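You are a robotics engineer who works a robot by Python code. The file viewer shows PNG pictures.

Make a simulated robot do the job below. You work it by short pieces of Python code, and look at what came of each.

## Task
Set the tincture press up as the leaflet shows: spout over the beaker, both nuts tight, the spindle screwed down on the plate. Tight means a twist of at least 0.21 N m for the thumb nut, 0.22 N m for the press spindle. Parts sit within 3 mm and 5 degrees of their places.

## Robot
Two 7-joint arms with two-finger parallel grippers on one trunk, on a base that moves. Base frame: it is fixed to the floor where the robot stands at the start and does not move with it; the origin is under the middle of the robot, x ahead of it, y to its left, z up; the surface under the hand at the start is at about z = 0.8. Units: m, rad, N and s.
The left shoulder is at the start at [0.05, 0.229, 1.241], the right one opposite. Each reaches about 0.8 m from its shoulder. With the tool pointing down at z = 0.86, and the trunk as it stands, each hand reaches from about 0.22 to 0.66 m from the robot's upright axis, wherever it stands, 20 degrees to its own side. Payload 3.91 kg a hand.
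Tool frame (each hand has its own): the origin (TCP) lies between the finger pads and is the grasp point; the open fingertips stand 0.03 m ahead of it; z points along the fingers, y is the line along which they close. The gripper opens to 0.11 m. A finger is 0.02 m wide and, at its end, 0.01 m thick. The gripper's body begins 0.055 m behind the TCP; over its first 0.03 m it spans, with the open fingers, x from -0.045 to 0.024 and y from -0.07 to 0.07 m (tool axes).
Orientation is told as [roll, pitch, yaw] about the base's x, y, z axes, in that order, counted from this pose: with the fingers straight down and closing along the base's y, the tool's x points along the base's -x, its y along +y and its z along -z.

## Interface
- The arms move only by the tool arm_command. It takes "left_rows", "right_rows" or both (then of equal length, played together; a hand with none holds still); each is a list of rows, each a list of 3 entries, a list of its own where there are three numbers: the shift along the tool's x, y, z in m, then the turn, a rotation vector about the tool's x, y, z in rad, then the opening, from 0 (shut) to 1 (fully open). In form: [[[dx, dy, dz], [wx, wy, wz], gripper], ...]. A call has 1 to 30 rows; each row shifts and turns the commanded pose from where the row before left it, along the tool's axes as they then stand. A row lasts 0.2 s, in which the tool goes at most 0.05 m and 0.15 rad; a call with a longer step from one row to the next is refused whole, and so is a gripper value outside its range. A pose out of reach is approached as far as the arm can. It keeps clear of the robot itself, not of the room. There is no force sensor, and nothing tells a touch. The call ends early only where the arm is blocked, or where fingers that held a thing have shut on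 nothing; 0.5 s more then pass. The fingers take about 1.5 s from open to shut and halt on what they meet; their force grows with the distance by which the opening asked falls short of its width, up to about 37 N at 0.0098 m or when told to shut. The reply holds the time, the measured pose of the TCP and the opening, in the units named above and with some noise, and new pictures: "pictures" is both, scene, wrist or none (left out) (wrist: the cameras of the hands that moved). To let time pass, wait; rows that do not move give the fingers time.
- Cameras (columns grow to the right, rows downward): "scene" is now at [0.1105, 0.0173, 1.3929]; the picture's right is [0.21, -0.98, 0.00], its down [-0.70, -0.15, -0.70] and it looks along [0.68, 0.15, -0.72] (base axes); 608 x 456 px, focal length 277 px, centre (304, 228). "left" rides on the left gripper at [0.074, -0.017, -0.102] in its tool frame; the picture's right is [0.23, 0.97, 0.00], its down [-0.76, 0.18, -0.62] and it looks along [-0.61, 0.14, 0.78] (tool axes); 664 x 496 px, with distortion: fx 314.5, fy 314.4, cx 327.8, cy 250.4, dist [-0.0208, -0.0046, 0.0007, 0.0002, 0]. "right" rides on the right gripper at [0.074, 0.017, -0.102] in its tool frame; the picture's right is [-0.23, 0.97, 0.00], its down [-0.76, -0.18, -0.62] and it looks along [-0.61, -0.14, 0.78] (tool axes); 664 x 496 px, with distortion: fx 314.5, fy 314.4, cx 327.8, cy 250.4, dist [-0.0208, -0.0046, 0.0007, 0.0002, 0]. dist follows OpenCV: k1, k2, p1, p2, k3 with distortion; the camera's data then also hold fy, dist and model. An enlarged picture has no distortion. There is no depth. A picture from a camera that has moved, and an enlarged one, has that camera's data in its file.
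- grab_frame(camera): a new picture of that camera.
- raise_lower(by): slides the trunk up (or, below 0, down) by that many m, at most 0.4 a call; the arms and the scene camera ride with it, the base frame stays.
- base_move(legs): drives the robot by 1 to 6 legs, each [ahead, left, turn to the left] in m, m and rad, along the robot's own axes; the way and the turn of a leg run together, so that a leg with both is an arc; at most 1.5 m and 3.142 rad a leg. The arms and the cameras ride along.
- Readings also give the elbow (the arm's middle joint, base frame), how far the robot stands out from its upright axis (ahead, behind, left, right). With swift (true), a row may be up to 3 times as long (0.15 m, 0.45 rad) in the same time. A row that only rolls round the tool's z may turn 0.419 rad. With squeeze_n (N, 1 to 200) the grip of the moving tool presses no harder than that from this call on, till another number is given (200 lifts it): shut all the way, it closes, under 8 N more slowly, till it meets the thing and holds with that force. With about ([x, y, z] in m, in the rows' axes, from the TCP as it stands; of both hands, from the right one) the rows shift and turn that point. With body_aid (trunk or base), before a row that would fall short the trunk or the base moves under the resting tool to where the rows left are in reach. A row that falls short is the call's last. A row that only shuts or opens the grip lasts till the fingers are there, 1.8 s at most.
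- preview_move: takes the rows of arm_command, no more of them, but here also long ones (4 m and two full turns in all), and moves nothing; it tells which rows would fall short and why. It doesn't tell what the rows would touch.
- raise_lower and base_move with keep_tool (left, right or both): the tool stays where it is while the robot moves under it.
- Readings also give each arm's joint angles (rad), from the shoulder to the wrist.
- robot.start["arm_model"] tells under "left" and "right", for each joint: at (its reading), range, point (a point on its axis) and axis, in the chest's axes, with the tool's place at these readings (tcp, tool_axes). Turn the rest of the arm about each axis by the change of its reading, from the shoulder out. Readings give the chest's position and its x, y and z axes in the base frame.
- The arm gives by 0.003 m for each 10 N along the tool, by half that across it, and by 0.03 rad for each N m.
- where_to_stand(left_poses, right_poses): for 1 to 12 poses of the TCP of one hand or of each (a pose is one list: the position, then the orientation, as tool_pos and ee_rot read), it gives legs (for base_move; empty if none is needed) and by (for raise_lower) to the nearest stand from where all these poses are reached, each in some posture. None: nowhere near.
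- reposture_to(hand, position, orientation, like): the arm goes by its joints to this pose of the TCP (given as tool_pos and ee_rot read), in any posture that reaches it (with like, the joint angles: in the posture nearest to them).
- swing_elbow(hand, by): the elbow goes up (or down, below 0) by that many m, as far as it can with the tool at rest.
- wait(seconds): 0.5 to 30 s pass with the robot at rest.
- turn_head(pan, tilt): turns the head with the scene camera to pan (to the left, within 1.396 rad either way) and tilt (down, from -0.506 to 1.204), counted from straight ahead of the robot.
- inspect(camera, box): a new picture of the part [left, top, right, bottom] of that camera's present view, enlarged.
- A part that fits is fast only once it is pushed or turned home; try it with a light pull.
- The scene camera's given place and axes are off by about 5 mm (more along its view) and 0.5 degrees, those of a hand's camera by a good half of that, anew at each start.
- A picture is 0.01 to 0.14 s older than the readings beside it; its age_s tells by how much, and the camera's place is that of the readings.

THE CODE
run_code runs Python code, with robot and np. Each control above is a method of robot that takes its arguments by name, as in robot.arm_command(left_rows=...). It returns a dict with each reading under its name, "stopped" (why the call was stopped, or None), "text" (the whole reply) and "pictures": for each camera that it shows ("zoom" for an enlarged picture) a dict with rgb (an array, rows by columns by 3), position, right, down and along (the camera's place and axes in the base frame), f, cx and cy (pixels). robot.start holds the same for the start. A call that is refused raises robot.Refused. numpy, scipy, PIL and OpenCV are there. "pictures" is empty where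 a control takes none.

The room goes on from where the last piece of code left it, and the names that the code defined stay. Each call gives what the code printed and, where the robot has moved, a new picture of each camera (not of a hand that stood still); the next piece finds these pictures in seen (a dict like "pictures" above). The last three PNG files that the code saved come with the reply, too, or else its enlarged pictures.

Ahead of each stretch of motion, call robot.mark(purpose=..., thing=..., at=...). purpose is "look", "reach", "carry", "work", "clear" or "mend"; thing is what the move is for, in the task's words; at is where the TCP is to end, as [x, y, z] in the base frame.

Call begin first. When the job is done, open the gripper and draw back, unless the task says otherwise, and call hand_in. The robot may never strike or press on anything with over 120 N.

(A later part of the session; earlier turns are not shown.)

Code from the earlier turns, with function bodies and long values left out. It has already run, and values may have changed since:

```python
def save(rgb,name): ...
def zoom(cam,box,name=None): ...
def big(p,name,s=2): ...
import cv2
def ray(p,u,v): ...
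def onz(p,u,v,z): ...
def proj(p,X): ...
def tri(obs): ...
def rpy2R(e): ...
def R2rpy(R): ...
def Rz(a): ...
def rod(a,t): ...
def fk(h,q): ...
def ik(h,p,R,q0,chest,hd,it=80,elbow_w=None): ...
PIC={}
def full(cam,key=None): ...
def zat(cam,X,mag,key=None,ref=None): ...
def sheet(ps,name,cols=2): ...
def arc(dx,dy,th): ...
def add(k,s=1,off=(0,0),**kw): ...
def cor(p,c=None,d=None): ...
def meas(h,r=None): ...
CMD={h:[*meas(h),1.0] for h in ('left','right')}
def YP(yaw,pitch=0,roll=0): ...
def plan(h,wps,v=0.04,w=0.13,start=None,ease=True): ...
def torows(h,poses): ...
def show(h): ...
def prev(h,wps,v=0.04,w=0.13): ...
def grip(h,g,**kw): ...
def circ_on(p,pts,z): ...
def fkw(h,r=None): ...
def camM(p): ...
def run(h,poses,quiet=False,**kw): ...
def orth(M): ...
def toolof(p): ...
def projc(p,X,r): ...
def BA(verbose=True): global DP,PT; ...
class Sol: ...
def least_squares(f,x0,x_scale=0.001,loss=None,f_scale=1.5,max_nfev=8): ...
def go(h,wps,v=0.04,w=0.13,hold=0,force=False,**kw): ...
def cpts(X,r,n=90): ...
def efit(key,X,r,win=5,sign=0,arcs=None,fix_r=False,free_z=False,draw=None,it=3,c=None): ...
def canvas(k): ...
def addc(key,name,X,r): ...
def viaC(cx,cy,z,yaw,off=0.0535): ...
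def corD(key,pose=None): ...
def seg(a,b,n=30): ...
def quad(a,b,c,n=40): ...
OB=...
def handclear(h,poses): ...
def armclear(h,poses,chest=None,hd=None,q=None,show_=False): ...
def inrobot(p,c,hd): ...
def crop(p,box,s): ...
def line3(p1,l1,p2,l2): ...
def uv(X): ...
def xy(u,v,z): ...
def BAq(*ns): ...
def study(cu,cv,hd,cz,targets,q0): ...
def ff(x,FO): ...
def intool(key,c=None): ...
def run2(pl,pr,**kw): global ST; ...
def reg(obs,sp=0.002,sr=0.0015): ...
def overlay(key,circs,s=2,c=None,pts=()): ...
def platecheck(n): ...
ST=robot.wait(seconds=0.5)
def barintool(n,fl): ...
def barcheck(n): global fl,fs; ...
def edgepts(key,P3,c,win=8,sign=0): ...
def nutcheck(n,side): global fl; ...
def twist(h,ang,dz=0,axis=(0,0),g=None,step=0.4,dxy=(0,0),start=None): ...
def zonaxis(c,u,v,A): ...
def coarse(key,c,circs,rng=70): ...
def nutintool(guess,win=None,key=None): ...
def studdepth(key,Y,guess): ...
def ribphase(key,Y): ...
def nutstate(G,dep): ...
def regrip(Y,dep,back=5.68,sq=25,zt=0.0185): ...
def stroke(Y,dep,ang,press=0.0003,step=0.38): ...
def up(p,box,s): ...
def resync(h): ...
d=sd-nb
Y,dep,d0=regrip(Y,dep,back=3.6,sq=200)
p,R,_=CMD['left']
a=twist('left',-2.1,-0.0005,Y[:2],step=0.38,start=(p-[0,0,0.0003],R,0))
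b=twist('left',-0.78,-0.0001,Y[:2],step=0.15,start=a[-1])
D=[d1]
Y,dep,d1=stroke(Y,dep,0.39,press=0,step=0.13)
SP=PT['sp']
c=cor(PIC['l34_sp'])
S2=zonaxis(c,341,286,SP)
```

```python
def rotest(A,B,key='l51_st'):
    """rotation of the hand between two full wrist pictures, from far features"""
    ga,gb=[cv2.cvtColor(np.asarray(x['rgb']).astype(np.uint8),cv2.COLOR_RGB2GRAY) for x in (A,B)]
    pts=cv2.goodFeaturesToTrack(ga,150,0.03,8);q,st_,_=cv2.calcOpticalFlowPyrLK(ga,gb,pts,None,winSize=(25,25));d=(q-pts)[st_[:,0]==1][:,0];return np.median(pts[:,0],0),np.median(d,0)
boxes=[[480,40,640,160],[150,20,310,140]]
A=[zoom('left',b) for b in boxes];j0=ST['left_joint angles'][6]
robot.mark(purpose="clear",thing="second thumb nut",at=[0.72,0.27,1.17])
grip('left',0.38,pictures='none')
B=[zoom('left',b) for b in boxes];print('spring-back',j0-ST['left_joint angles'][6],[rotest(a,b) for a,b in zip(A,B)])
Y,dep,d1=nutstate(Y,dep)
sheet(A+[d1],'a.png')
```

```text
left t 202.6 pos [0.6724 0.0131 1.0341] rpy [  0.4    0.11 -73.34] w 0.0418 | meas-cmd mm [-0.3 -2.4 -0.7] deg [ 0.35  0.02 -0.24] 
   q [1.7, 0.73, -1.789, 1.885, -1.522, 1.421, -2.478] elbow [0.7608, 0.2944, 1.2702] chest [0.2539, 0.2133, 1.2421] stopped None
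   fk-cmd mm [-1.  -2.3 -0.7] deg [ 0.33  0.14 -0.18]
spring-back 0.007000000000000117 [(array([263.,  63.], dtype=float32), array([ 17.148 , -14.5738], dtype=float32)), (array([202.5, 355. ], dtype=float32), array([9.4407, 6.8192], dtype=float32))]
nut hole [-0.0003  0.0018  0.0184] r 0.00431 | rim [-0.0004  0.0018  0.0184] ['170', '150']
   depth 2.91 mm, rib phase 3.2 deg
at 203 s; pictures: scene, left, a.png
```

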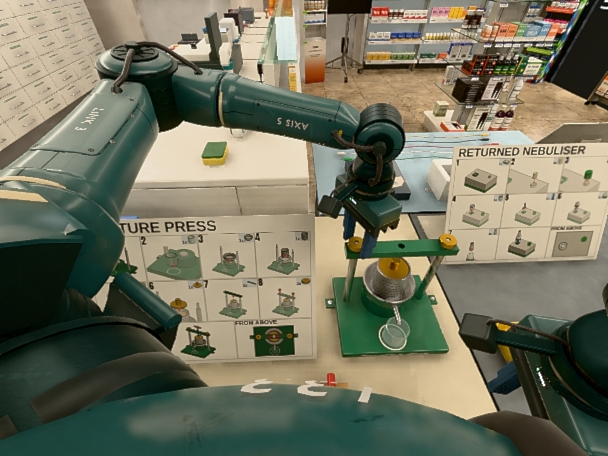

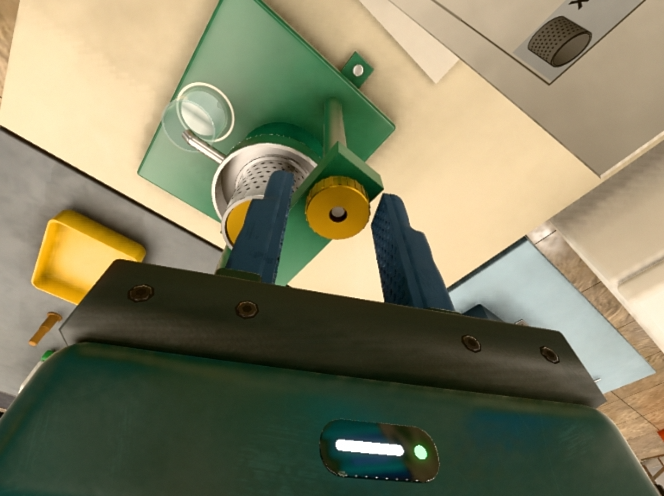

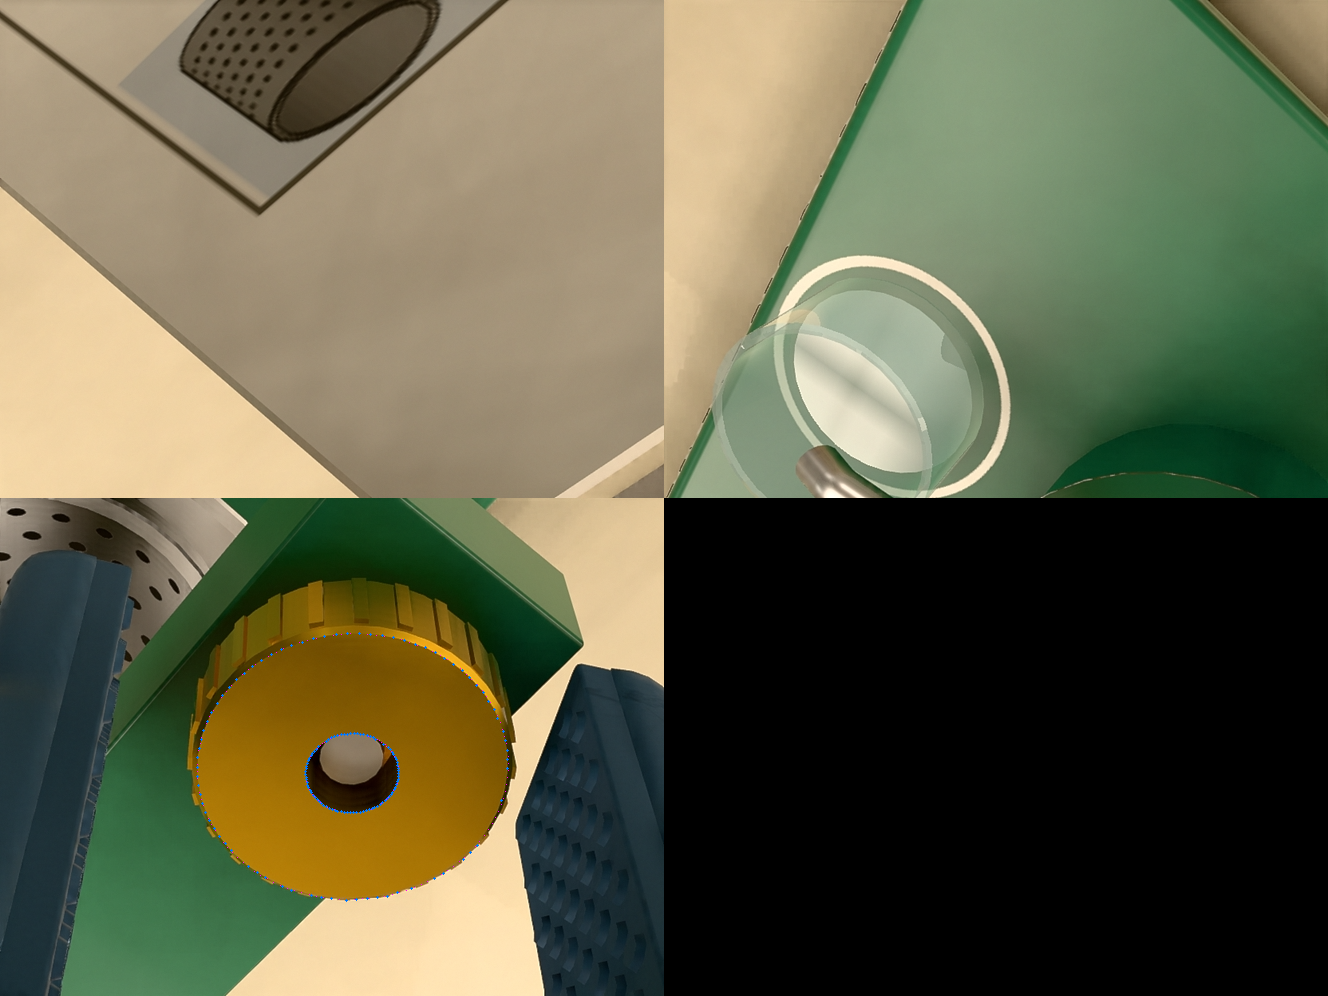

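```python
import inspect as _i
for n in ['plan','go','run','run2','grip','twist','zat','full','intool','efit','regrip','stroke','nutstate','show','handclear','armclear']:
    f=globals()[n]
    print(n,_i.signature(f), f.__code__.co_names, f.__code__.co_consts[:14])
p=full('scene','s60')
a=zat('scene',np.array([0.4726,0.109,0.87]),5,'s61')
b=zat('scene',np.array(PT['BC'])+[0,0,-0.02],5,'s62')
l=full('left','l160'); r=full('right','r160')
sheet([PIC['s61'],PIC['s62']],'a.png',2)
sheet([PIC['s60'],PIC['l160'],PIC['r160']],'b.png',2)
```

```text
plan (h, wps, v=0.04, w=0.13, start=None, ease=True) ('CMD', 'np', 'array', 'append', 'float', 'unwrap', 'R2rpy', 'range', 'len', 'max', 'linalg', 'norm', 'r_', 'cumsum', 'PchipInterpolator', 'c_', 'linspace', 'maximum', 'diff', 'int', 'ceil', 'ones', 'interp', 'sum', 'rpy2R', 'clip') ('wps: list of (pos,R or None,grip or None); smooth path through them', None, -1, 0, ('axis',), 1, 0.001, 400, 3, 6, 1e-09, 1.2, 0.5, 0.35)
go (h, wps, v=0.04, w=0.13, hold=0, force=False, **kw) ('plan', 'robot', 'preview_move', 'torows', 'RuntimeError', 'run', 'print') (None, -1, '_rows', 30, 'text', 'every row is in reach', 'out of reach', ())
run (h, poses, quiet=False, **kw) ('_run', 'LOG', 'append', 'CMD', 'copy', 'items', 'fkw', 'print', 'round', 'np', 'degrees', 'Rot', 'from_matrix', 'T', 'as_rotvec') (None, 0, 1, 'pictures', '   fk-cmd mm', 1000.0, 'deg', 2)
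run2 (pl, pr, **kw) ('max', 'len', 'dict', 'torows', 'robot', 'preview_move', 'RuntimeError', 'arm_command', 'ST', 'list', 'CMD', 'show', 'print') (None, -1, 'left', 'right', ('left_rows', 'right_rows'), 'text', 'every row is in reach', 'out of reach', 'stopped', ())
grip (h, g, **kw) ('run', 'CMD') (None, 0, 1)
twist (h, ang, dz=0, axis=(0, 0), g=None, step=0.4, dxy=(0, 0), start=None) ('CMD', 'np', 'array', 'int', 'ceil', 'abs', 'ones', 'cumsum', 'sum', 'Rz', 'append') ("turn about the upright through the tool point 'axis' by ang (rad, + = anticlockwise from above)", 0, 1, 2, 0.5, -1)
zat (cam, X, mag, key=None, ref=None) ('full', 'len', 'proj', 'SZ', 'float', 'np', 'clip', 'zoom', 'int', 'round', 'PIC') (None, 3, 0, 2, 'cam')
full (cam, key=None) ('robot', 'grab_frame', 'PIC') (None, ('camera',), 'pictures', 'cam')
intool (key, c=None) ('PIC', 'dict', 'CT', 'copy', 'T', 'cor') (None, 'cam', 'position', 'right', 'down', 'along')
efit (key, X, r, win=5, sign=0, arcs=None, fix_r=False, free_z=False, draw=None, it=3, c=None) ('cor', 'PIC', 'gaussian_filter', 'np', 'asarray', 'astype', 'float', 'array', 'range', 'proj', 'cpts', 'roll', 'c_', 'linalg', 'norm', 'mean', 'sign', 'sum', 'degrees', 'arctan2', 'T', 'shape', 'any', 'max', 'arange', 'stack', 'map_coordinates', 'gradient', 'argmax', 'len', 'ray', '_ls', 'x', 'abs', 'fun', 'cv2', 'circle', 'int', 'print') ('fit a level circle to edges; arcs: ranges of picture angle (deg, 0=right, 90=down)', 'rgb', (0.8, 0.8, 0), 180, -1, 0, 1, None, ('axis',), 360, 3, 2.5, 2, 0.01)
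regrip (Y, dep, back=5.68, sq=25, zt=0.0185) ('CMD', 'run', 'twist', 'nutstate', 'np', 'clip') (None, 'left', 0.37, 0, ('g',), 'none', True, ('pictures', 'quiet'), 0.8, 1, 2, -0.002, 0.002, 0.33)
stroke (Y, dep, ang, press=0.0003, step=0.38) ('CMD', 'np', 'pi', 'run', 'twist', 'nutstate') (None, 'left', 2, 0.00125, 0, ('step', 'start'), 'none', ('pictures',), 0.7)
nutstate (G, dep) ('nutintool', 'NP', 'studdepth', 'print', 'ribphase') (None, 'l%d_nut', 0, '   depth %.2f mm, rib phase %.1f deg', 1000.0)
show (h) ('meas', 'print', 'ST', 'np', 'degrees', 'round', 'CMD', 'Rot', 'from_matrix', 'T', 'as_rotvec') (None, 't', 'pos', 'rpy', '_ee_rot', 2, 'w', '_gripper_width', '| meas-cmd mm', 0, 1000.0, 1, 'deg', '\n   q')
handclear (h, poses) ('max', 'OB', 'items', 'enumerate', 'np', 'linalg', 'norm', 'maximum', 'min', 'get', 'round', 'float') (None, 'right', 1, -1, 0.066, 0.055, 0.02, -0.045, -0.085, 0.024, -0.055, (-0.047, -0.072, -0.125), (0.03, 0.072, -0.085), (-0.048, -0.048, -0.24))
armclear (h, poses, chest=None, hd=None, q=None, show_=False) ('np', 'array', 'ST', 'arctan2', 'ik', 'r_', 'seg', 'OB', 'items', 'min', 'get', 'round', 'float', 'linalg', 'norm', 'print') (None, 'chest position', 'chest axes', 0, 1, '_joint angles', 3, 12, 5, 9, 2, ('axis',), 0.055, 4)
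at 203 s; pictures: a.png, b.png
```

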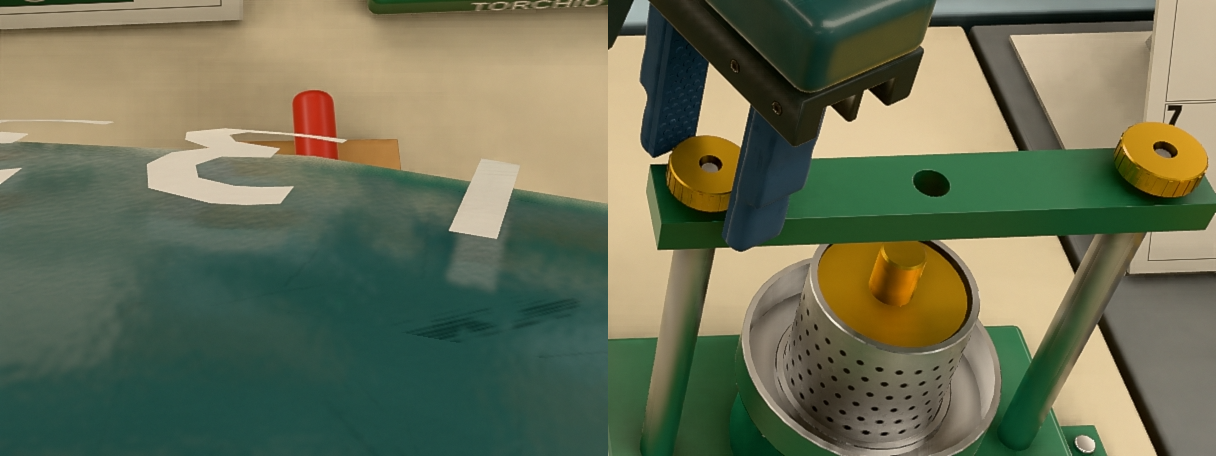

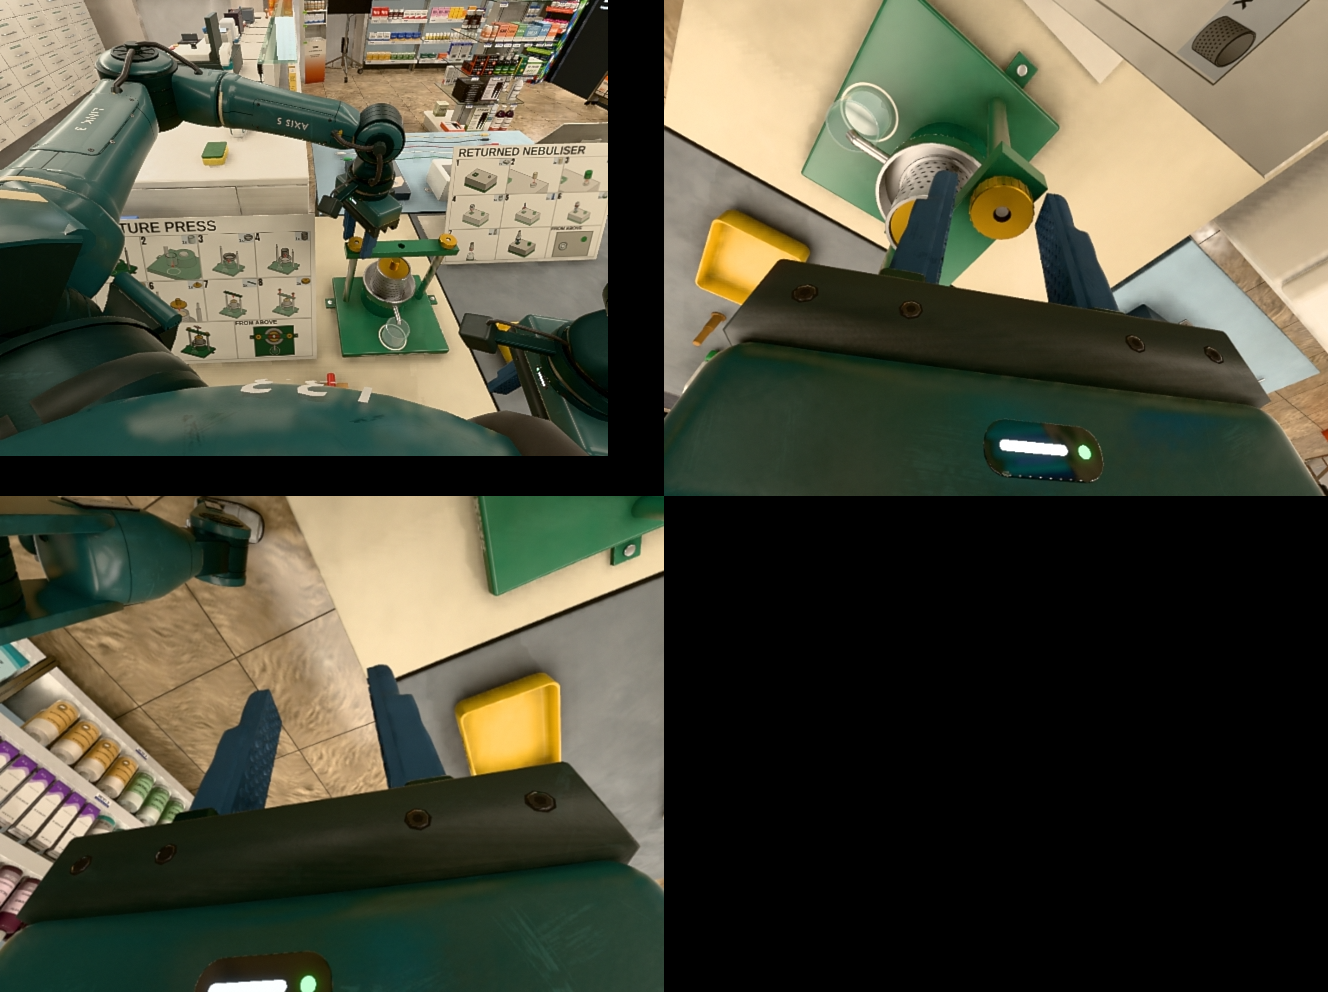

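```python
a=zat('scene',(200,340),6,'s63'); b=zat('scene',(272,340),6,'s64')
sheet([PIC['s63'],PIC['s64']],'a.png',2)
pL=CMD['left'][0]
pl=plan('left',[(pL+[0,0,0.035],None,0.38),(np.array([0.69,0.07,1.135]),YP(-62),0.38),(np.array([0.72,0.27,1.17]),YP(-30),0.38)],v=0.035,w=0.13)
pr=plan('right',[(np.array([0.44,0.05,1.01]),YP(-105),0.7),(np.array([0.4725,0.109,0.955]),YP(-100),0.82)],v=0.03,w=0.13)
print(len(pl),len(pr))
print(handclear('left',pl),armclear('left',pl))
print(handclear('right',pr),armclear('right',pr))
n=max(len(pl),len(pr))
print(robot.preview_move(left_rows=torows('left',pl+[pl[-1]]*(n-len(pl))),right_rows=torows('right',pr+[pr[-1]]*(n-len(pr))))['text'])
for p in pl: print(np.round(p[0],4))
```

```text
11 9
{'leaf': (0.024, 4), 'postL': (0.031, 4), 'studL': (0.005, 4)} ({}, array([ 2.104 ,  1.6019, -1.6355,  2.2501, -1.2758,  1.9404, -2.1593]))
{'spindle': (0.02, 4)} ({}, array([ 1.2647, -0.0533, -1.6999,  1.9612, -1.8955,  1.5864, -0.1661]))
every row is in reach
[0.6727 0.0155 1.0516]
[0.674  0.0188 1.0848]
[0.6805 0.0377 1.1118]
[0.6884 0.0635 1.1318]
[0.6953 0.0941 1.144 ]
[0.7014 0.1259 1.1533]
[0.7067 0.1584 1.1604]
[0.7114 0.1914 1.1654]
[0.7154 0.2247 1.1685]
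[0.7189 0.2583 1.1699]
[0.72 0.27 1.17]
at 203 s; pictures: scene, a.png
```

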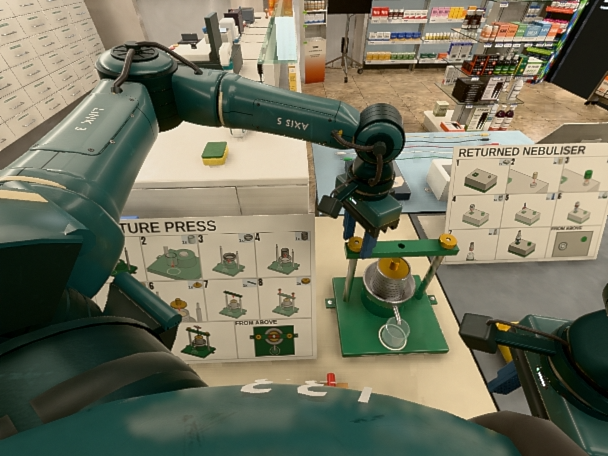

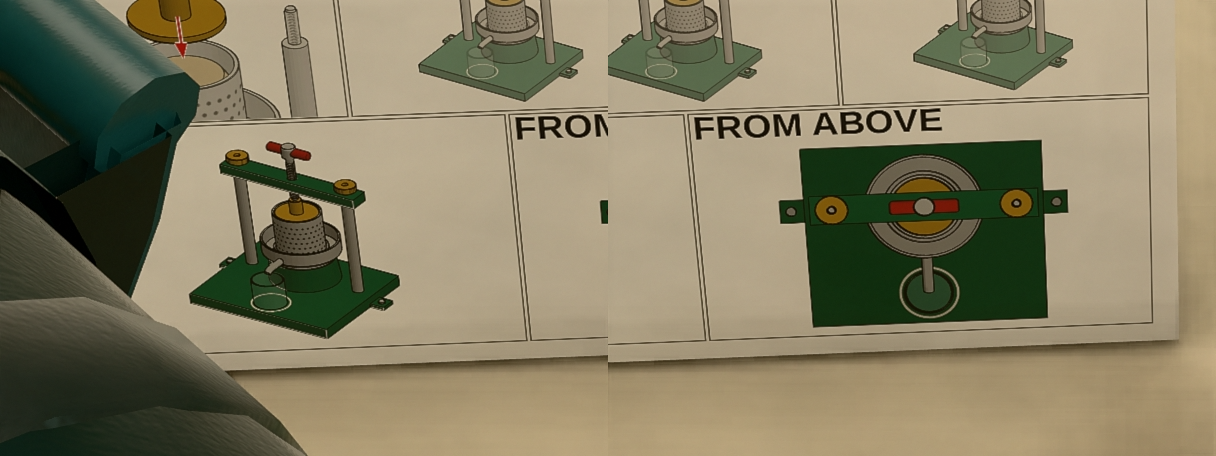

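```python
robot.mark(purpose='clear',thing='thumb nut',at=[0.72,0.27,1.17])
run('left',pl,pictures='none')
robot.mark(purpose='reach',thing='press spindle',at=[0.4726,0.109,0.912])
run('right',pr+[pr[-1]]*2,pictures='none')
full('right','r161')
zat('right',np.array([0.4726,0.109,0.88]),3,'r162')
sheet([PIC['r162']],'a.png',1)
```

```text
left t 205.3 pos [0.7225 0.269  1.1694] rpy [  0.11   0.11 -30.08] w 0.0418 | meas-cmd mm [ 2.5 -1.  -0.6] deg [ 0.16  0.04 -0.08] 
   q [2.058, 1.592, -1.593, 2.239, -1.276, 1.941, -2.162] elbow [0.6885, 0.5451, 1.2478] chest [0.2544, 0.2131, 1.2409] stopped None
   fk-cmd mm [ 2.6 -1.6 -0.4] deg [ 0.22  0.1  -0.04]
right t 207.6 pos [0.4719 0.109  0.9555] rpy [   0.17   -0.23 -100.21] w 0.0892 | meas-cmd mm [-0.6  0.   0.5] deg [-0.26 -0.13 -0.21] 
   q [1.269, -0.056, -1.698, 1.967, -1.895, 1.592, -0.155] elbow [0.3558, -0.1686, 1.1477] chest [0.2544, 0.2131, 1.2409] stopped None
   fk-cmd mm [-0.1  0.2  0.9] deg [-0.26 -0.19 -0.19]
at 208 s; pictures: scene, right, left, a.png
```

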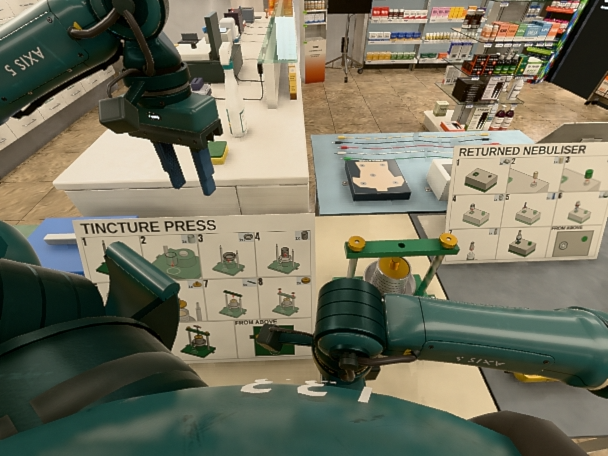

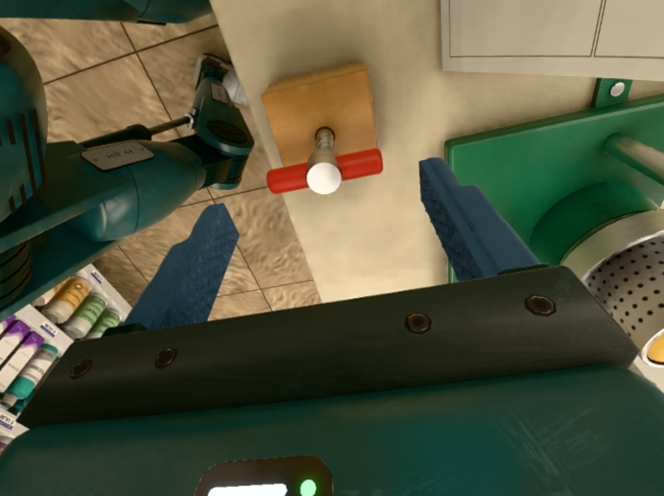

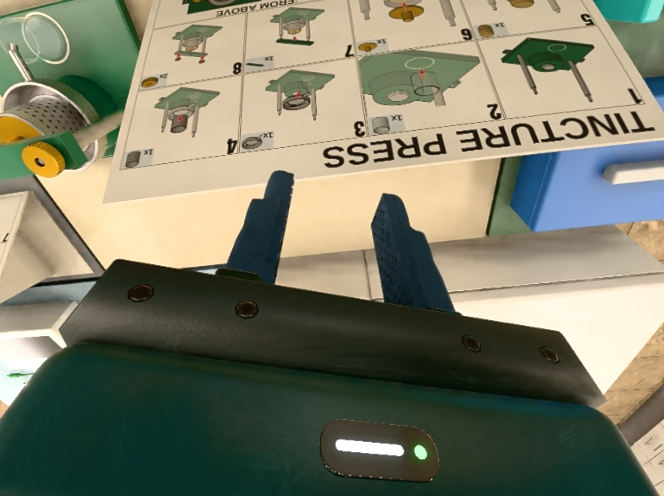

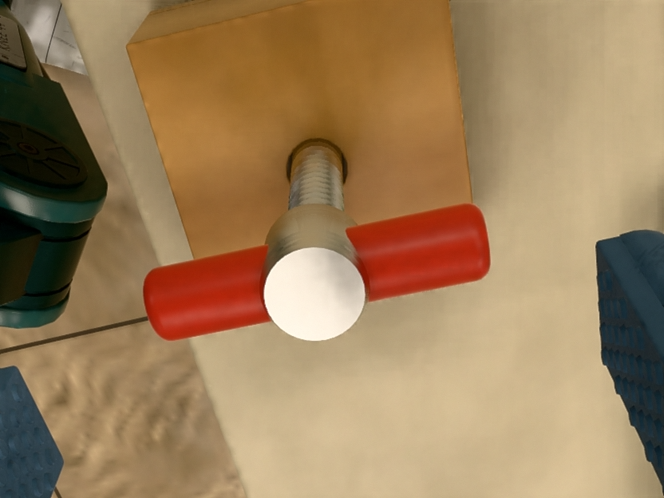

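```python
zat('right',np.array([0.4726,0.109,0.885]),4.5,'r163')
c=cor(PIC['r163'])
im=np.ascontiguousarray(PIC['r163']['rgb']).copy()
res=efit('r163',np.array([0.4726,0.109,0.903]),0.009,win=12,it=3)
print(res)
rgb=PIC['r163']['rgb'].astype(float)
m=(rgb[...,0]>110)&(rgb[...,1]<0.5*rgb[...,0])&(rgb[...,2]<0.5*rgb[...,0])
import cv2
m=cv2.morphologyEx(m.astype(np.uint8),cv2.MORPH_OPEN,np.ones((5,5),np.uint8))
cs,_=cv2.findContours(m,cv2.RETR_EXTERNAL,cv2.CHAIN_APPROX_NONE)
cs=[k[:,0,:] for k in cs if len(k)>150]
P=np.array([onz(c,u,v,0.894) for k in cs for u,v in k])
rect=cv2.minAreaRect((P[:,:2]*1000).astype(np.float32)); print(rect)
for k in cs:
    for u,v in k: im[v,u]=(0,255,0)
from PIL import Image
Image.fromarray(im).resize((1328,992)).save('a.png')
print(toolof(PIC['r161']))
```

```text
r163 [0.472  0.1095 0.903 ] r 0.00899 inl 180 / 180
(array([0.472 , 0.1095, 0.903 ]), np.float64(0.008985726811656016))
((471.48779296875, 109.51689147949219), (15.031952857971191, 65.30309295654297), 79.00763702392578)
(array([0.4713, 0.1104, 0.9568]), array([[ 0.1745,  0.9846,  0.0035],
       [ 0.9846, -0.1745, -0.0049],
       [-0.0042,  0.0043, -1.    ]]))
at 208 s; pictures: a.png
```

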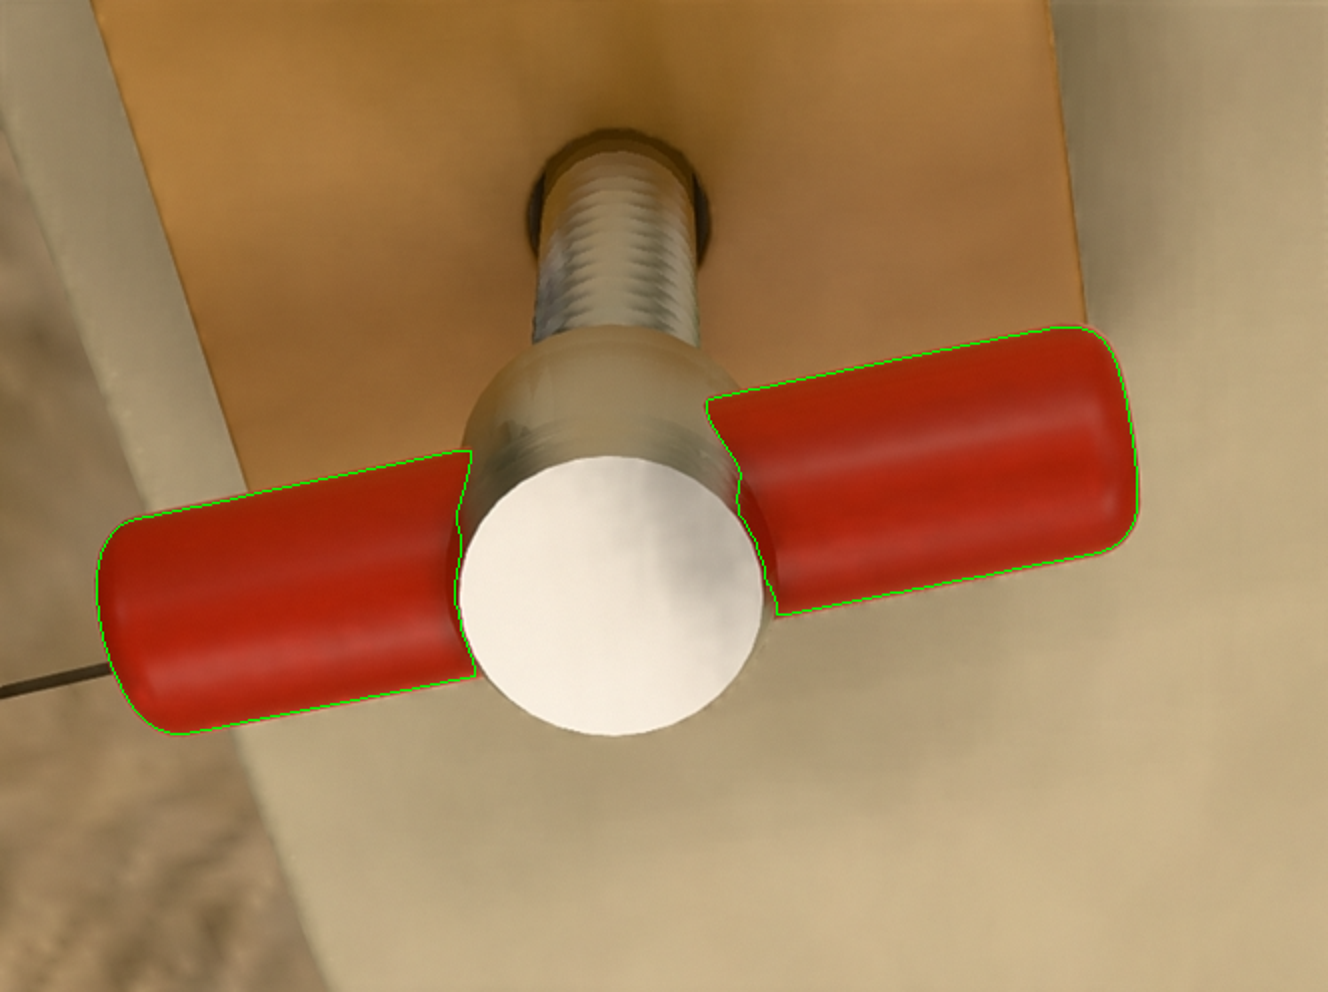

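```python
def hubtool(key,dguess,draw=False):
    """hub top circle in tool frame (fixed radius -> depth)"""
    p=PIC[key]; ct=intool(key); c=cor(p)
    return ct,c
ct=intool('r163')
u,v=proj(c,res[0]); print(u,v)
d=0.9555-0.903
print('hub in tool',onz(ct,u,v,d))
Pt=np.array([onz(ct,u,v,d+0.009) for k in cs for u,v in k])
print(cv2.minAreaRect((Pt[:,:2]*1000).astype(np.float32)))
print(CMD['right'])
```

```text
Traceback (most recent call last):
  File "code103", line 7, in <module>
    u,v=proj(c,res[0]); print(u,v)
    ^^^
ValueError: not enough values to unpack (expected 2, got 1)
at 208 s; pictures: none, as the robot has not moved
```

```python
u,v=np.ravel(proj(c,res[0])); print(u,v)
d=0.9555-0.903
print('hub in tool',onz(ct,u,v,d))
Pt=np.array([onz(ct,u,v,d+0.009) for k in cs for u,v in k])
print(cv2.minAreaRect((Pt[:,:2]*1000).astype(np.float32)))
print(CMD['right'])
```

```text
305.6488830195679 301.473303886498
hub in tool [0.0001 0.0008 0.0525]
((0.05028343200683594, 0.19244003295898438), (14.88348388671875, 64.79220581054688), 0.8193057179450989)
[array([0.4725, 0.109 , 0.955 ]), array([[ 0.1736,  0.9848,  0.    ],
       [ 0.9848, -0.1736,  0.    ],
       [ 0.    ,  0.    , -1.    ]]), 0.8200000000000001]
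at 208 s; pictures: none, as the robot has not moved
```

```python
go('right',[(np.array([0.4728,0.109,0.9065]),YP(-100.8),0.70)],v=0.025,hold=1,pictures='none')
grip('right',0.0,squeeze_n=25,pictures='none')
full('right','r164')
zat('right',np.array([0.4726,0.109,0.875]),2.5,'r165')
sheet([PIC['r165']],'a.png',1)
```

```text
right t 208.9 pos [0.4735 0.1101 0.9081] rpy [   0.11   -0.23 -100.61] w 0.0775 | meas-cmd mm [0.7 1.1 1.6] deg [-0.25 -0.07  0.19] 
   q [1.199, -0.056, -1.799, 1.895, -1.99, 1.508, -0.178] elbow [0.3508, -0.1624, 1.1271] chest [0.2544, 0.2131, 1.2409] stopped None
   fk-cmd mm [0.8 1.3 0.4] deg [-0.19 -0.03  0.13]
right t 210.0 pos [0.4737 0.11   0.9083] rpy [   0.11   -0.23 -100.61] w 0.0634 | meas-cmd mm [0.9 1.  1.8] deg [-0.25 -0.07  0.19] 
   q [1.201, -0.056, -1.798, 1.895, -1.99, 1.508, -0.18] elbow [0.3508, -0.1624, 1.1271] chest [0.2544, 0.2131, 1.2409] stopped None
   fk-cmd mm [1.5 0.9 1. ] deg [-0.23 -0.15  0.22]
at 210 s; pictures: scene, right, a.png
```

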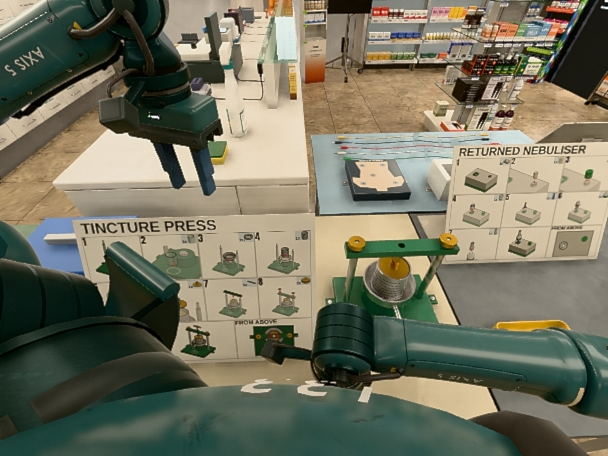

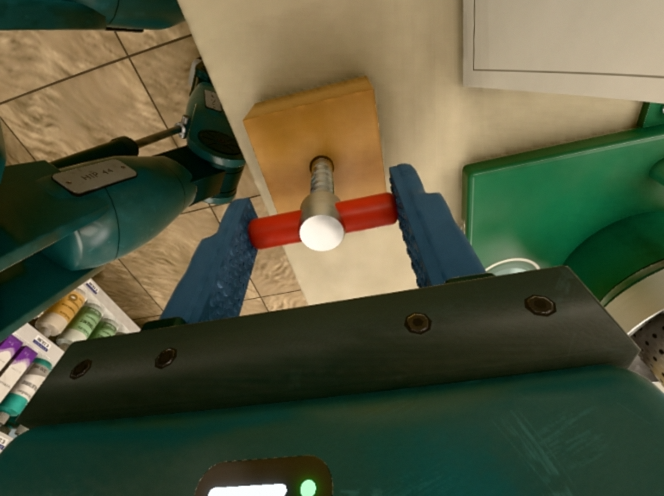

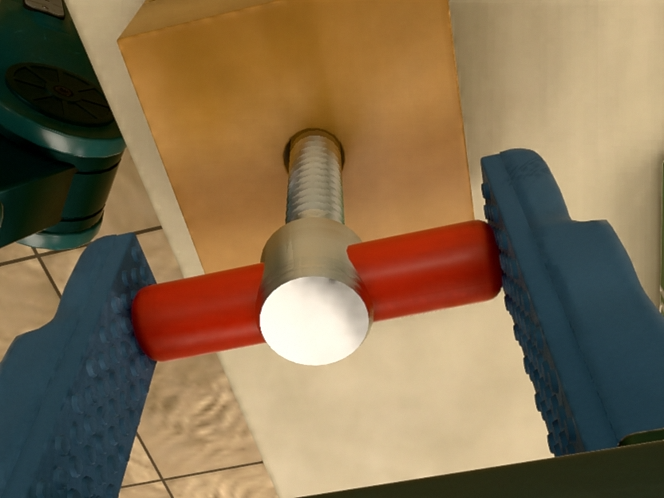

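```python
p0=CMD['right'][0].copy(); BC=np.array(PT['BC']); print(BC)
lift=plan('right',[(p0+[0,0,0.045],None,None)],v=0.018)
print([np.round(p[0][2],4) for p in lift])
lift=[[p0+[0,0,dz],CMD['right'][1].copy(),0.0] for dz in (0.006,0.018,0.034,0.052)]
car=plan('right',[(p0+[0.002,-0.002,0.09],YP(-96),None),(np.array([0.53,0.05,1.085]),YP(-65),None),(np.array([0.60,-0.02,1.124]),YP(-32),None),(np.array([BC[0],BC[1],1.126]),YP(-9.7),None)],v=0.03,w=0.13,start=lift[-1])
ps=lift+list(car)
for p in ps: print(np.round(p[0],4),p[2])
print(handclear('right',ps),armclear('right',ps))
print(robot.preview_move(right_rows=torows('right',ps))['text'])
```

```text
[ 0.6599 -0.0713  1.0013]
[np.float64(0.9144), np.float64(0.9302), np.float64(0.946), np.float64(0.9515)]
[0.4728 0.109  0.9125] 0.0
[0.4728 0.109  0.9245] 0.0
[0.4728 0.109  0.9405] 0.0
[0.4728 0.109  0.9585] 0.0
[0.4731 0.1087 0.9726] 0.0
[0.4753 0.1065 1.0005] 0.0
[0.4834 0.0981 1.0259] 0.0
[0.4959 0.0851 1.0472] 0.0
[0.5098 0.0707 1.0649] 0.0
[0.524  0.0561 1.0795] 0.0
[0.5377 0.0422 1.0916] 0.0
[0.5516 0.0278 1.1028] 0.0
[0.5661 0.013  1.1126] 0.0
[ 0.5813 -0.0022  1.1199] 0.0
[ 0.5974 -0.0175  1.1238] 0.0
[ 0.6146 -0.0332  1.1248] 0.0
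[ 0.6332 -0.0492  1.1256] 0.0
[ 0.6528 -0.0655  1.126 ] 0.0
[ 0.6599 -0.0713  1.126 ] 0.0
{'spindle': (-0.01, 4)} ({}, array([ 1.627 , -0.1233, -1.3832,  1.0517, -1.612 ,  1.7552, -2.5974]))
every row is in reach
at 210 s; pictures: scene
```

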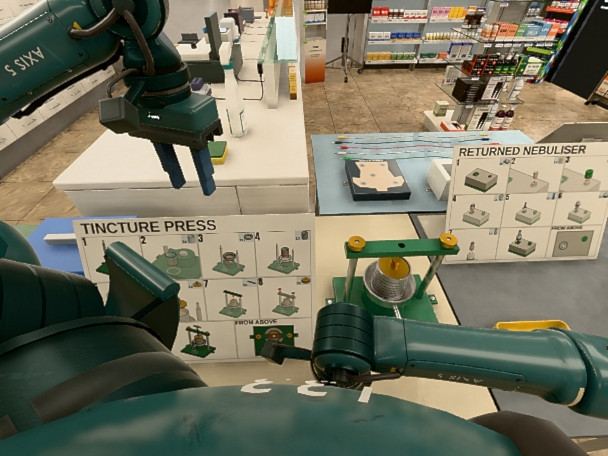

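```python
OB.pop('spindle',None)
robot.mark(purpose='carry',thing='press spindle',at=[float(BC[0]),float(BC[1]),1.075])
run('right',ps+[ps[-1]]*2,squeeze_n=200,pictures='none')
full('right','r166'); full('scene','s65')
zat('right',(325,195),3.5,'r167')
zat('scene',BC+[0,0,0.03],4,'s66')
zat('left',BC+[0,0,0.03],3,'l167')
sheet([PIC['r167'],PIC['s66'],PIC['l167']],'a.png',2)
```

```text
right t 214.3 pos [ 0.6601 -0.0701  1.1248] rpy [ 0.   -0.11 -9.74] w 0.0631 | meas-cmd mm [ 0.2  1.2 -1.2] deg [-0.02 -0.11 -0.04] 
   q [1.646, -0.12, -1.419, 1.059, -1.576, 1.73, -2.588] elbow [0.3751, -0.1607, 1.2662] chest [0.2545, 0.2131, 1.241] stopped None
   fk-cmd mm [-0.1  2.1 -1.1] deg [-0.   -0.1  -0.09]
at 214 s; pictures: scene, right, a.png
```

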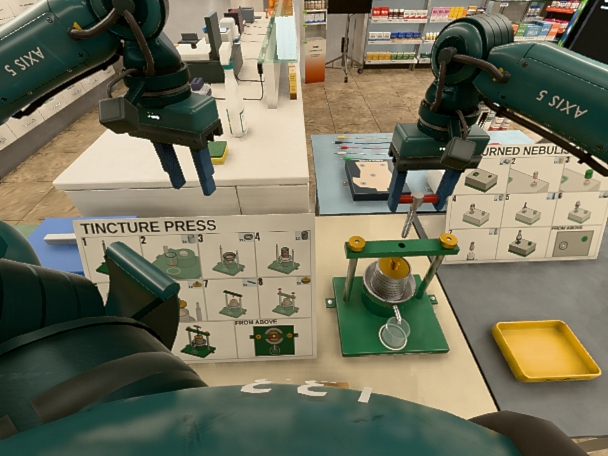

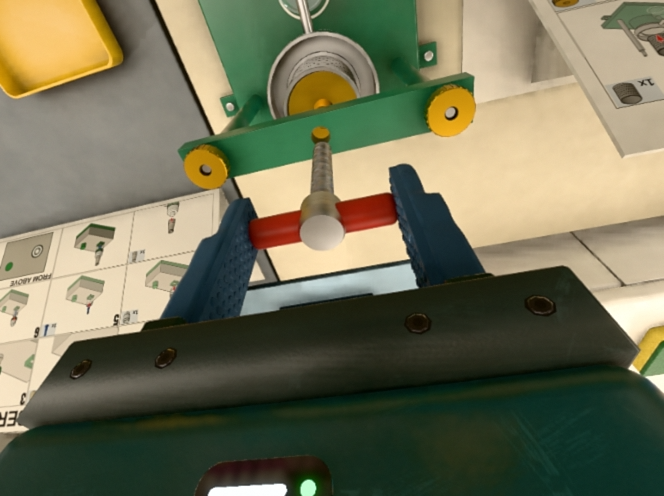

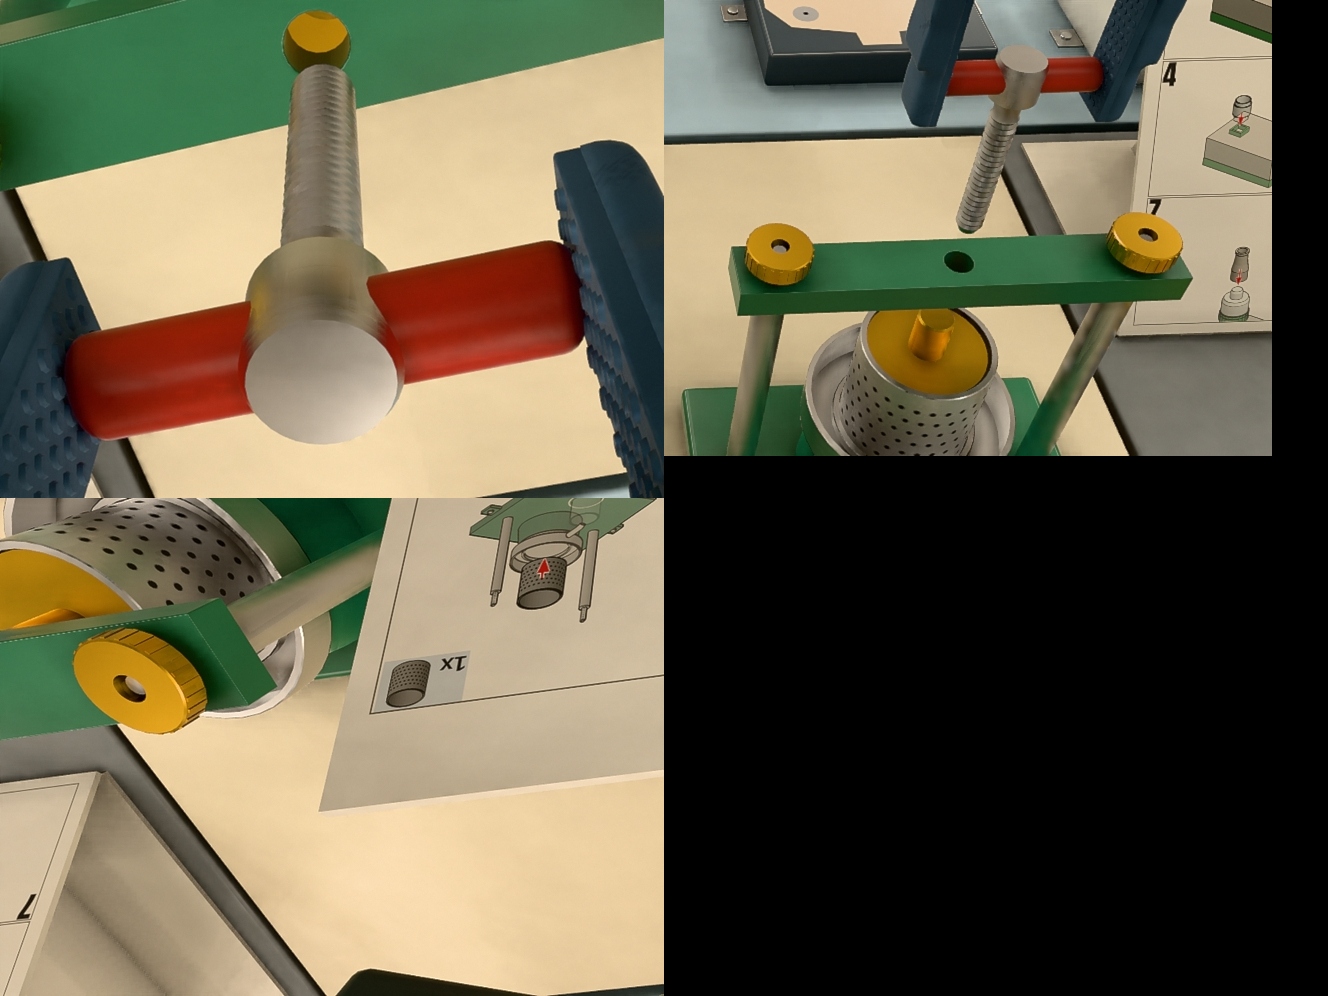

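```python
zat('right',(321,150),6,'r168')
zat('scene',BC+[0,0,0.045],6,'s67')
zat('right',(322,222),6,'r169')
h1=efit('s67',BC,0.0068,win=6); h2=efit('r168',BC,0.0068,win=12,arcs=[(135,360),(0,45)])
t1=efit('r169',np.array([0.660,-0.070,1.12]),0.009,win=15)
t2=efit('s66',np.array([0.660,-0.070,1.12]),0.009,win=6)
Image.fromarray(PIC['s67']['rgb']).resize((1216,912),Image.LANCZOS).save('a.png')
Image.fromarray(PIC['r168']['rgb']).resize((1328,992),Image.LANCZOS).save('b.png')
print(PIC['r168']['rgb'].shape)
```

```text
s67 [ 0.6597 -0.0717  1.0013] r 0.00676 inl 180 / 180
r168 [ 0.6612 -0.07    1.0013] r 0.00688 inl 131 / 134
r169 [ 0.6601 -0.0693  1.12  ] r 0.00874 inl 47 / 180
s66 [ 0.6613 -0.0691  1.12  ] r 0.00909 inl 167 / 180
(498, 664, 3)
at 214 s; pictures: a.png, b.png
```

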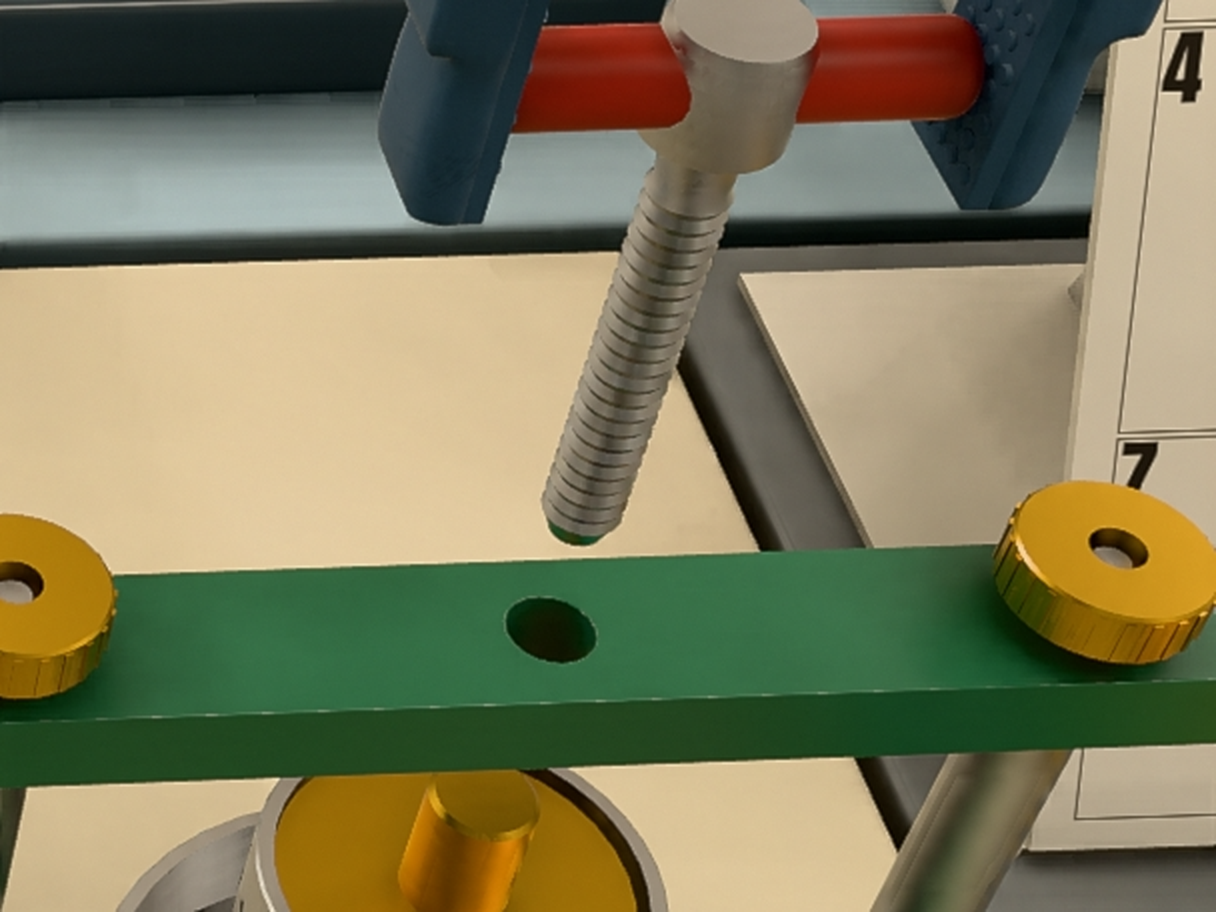

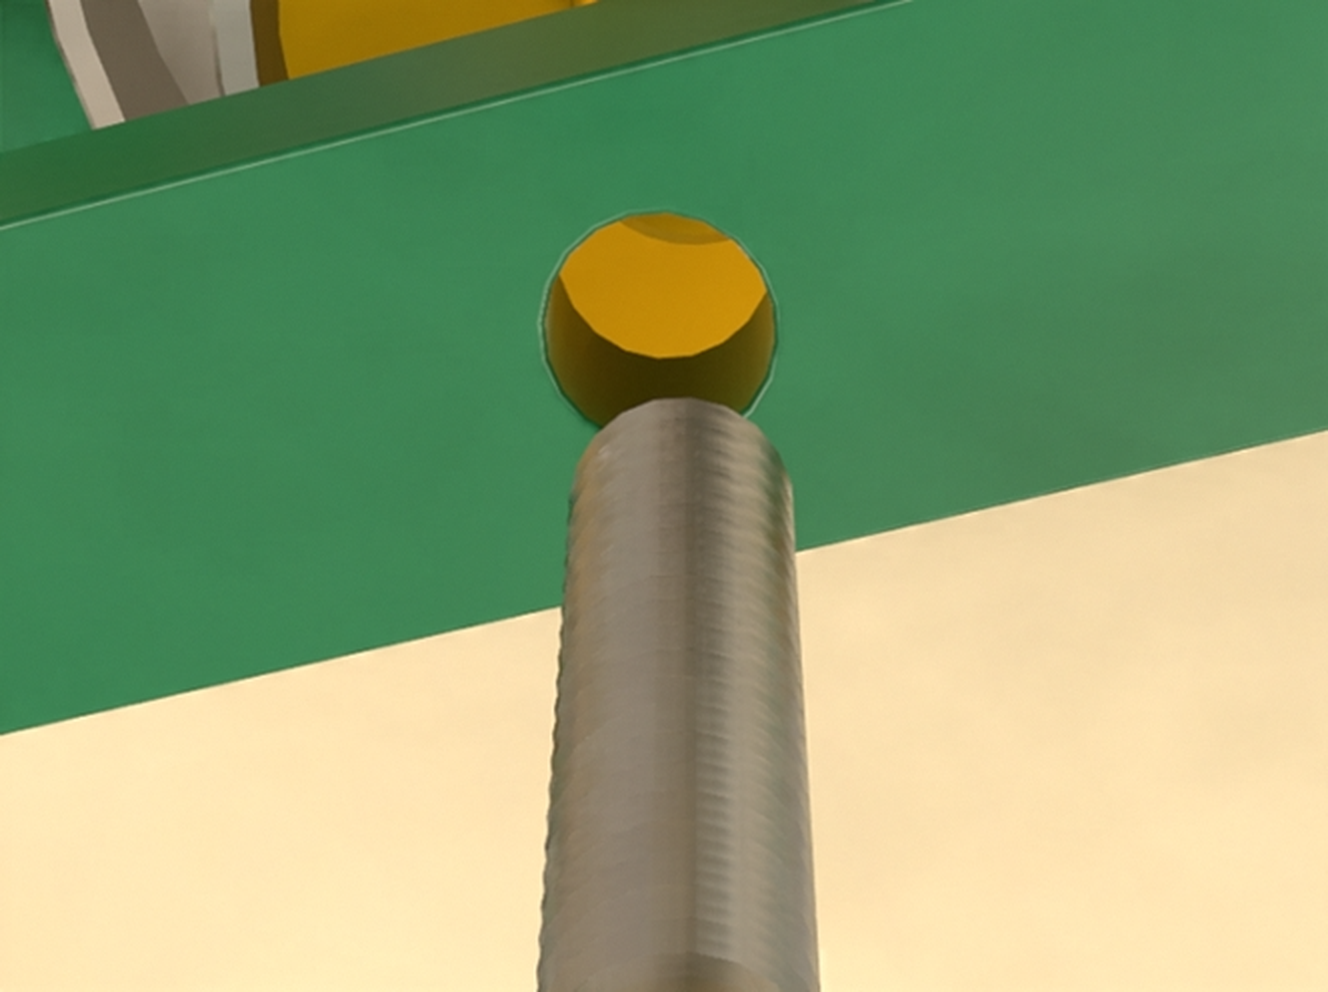

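```python
def shifted(key,hfit):
    c=dict(cor(PIC[key])); c['position']=np.array(c['position'])+(BC-hfit); return c
cs_=shifted('s67',h1[0]); cr_=shifted('r168',h2[0])
print('tip ring',tri([(cs_,290.75,253.25),(cr_,340.3,250)]))
# circle through silhouette points of last ring
ptsr=np.array([(573,480),(585,447),(605,424),(635,405),(680,398),(720,404),(750,420),(775,447),(792,487)])/2-0.25
ptss=np.array([(542,500),(547,516),(560,528),(580,535),(600,535),(615,528),(622,517)])/2-0.25
for z in (1.026,1.028,1.030,1.032,1.034):
    print(z,circ_on(cr_,ptsr,z),circ_on(cs_,ptss,z))
ctt=intool('r168')
for d in (0.093,0.095,0.097):
    print(d,circ_on(ctt,ptsr,d))
u,v=np.ravel(proj(cor(PIC['r168']),h2[0])); print('hole in tool',onz(ctt,u,v,1.1248-1.0013))
Image.fromarray(PIC['r169']['rgb']).resize((1328,992),Image.LANCZOS).save('a.png')
```

```text
tip ring (array([ 0.6601, -0.0693,  1.0292]), [0.0003, 0.0003])
1.026 (array([ 0.6614, -0.0702,  1.026 ]), np.float64(0.006066824180149195), np.float64(4.1001991649627176e-05)) (array([ 0.6628, -0.0711,  1.026 ]), np.float64(0.005847027780456864), np.float64(7.090916956339923e-05))
1.028 (array([ 0.6607, -0.0698,  1.028 ]), np.float64(0.006005964776214474), np.float64(4.059067978425856e-05)) (array([ 0.6611, -0.0698,  1.028 ]), np.float64(0.005814905268283374), np.float64(7.051960742191904e-05))
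1.03 (array([ 0.66  , -0.0695,  1.03  ]), np.float64(0.005945105372405657), np.float64(4.017936791877684e-05)) (array([ 0.6594, -0.0684,  1.03  ]), np.float64(0.005782782756102005), np.float64(7.013004528058125e-05))
1.032 (array([ 0.6593, -0.0692,  1.032 ]), np.float64(0.0058842459684952985), np.float64(3.976805605345637e-05)) (array([ 0.6577, -0.0671,  1.032 ]), np.float64(0.00575066024392899), np.float64(6.974048313900231e-05))
1.034 (array([ 0.6586, -0.0689,  1.034 ]), np.float64(0.005823386564577552), np.float64(3.9356744188154575e-05)) (array([ 0.6561, -0.0657,  1.034 ]), np.float64(0.005718537731728524), np.float64(6.935092099756268e-05))
0.093 (array([ 0.0002, -0.0008,  0.093 ]), np.float64(0.0058535877344579375), np.float64(3.954390498632938e-05))
0.095 (array([-0.0006, -0.001 ,  0.095 ]), np.float64(0.005914415519259579), np.float64(3.995482701429311e-05))
0.097 (array([-0.0013, -0.0012,  0.097 ]), np.float64(0.00597524330406125), np.float64(4.0365749042260445e-05))
hole in tool [-0.0007 -0.0028  0.1235]
at 214 s; pictures: a.png
```

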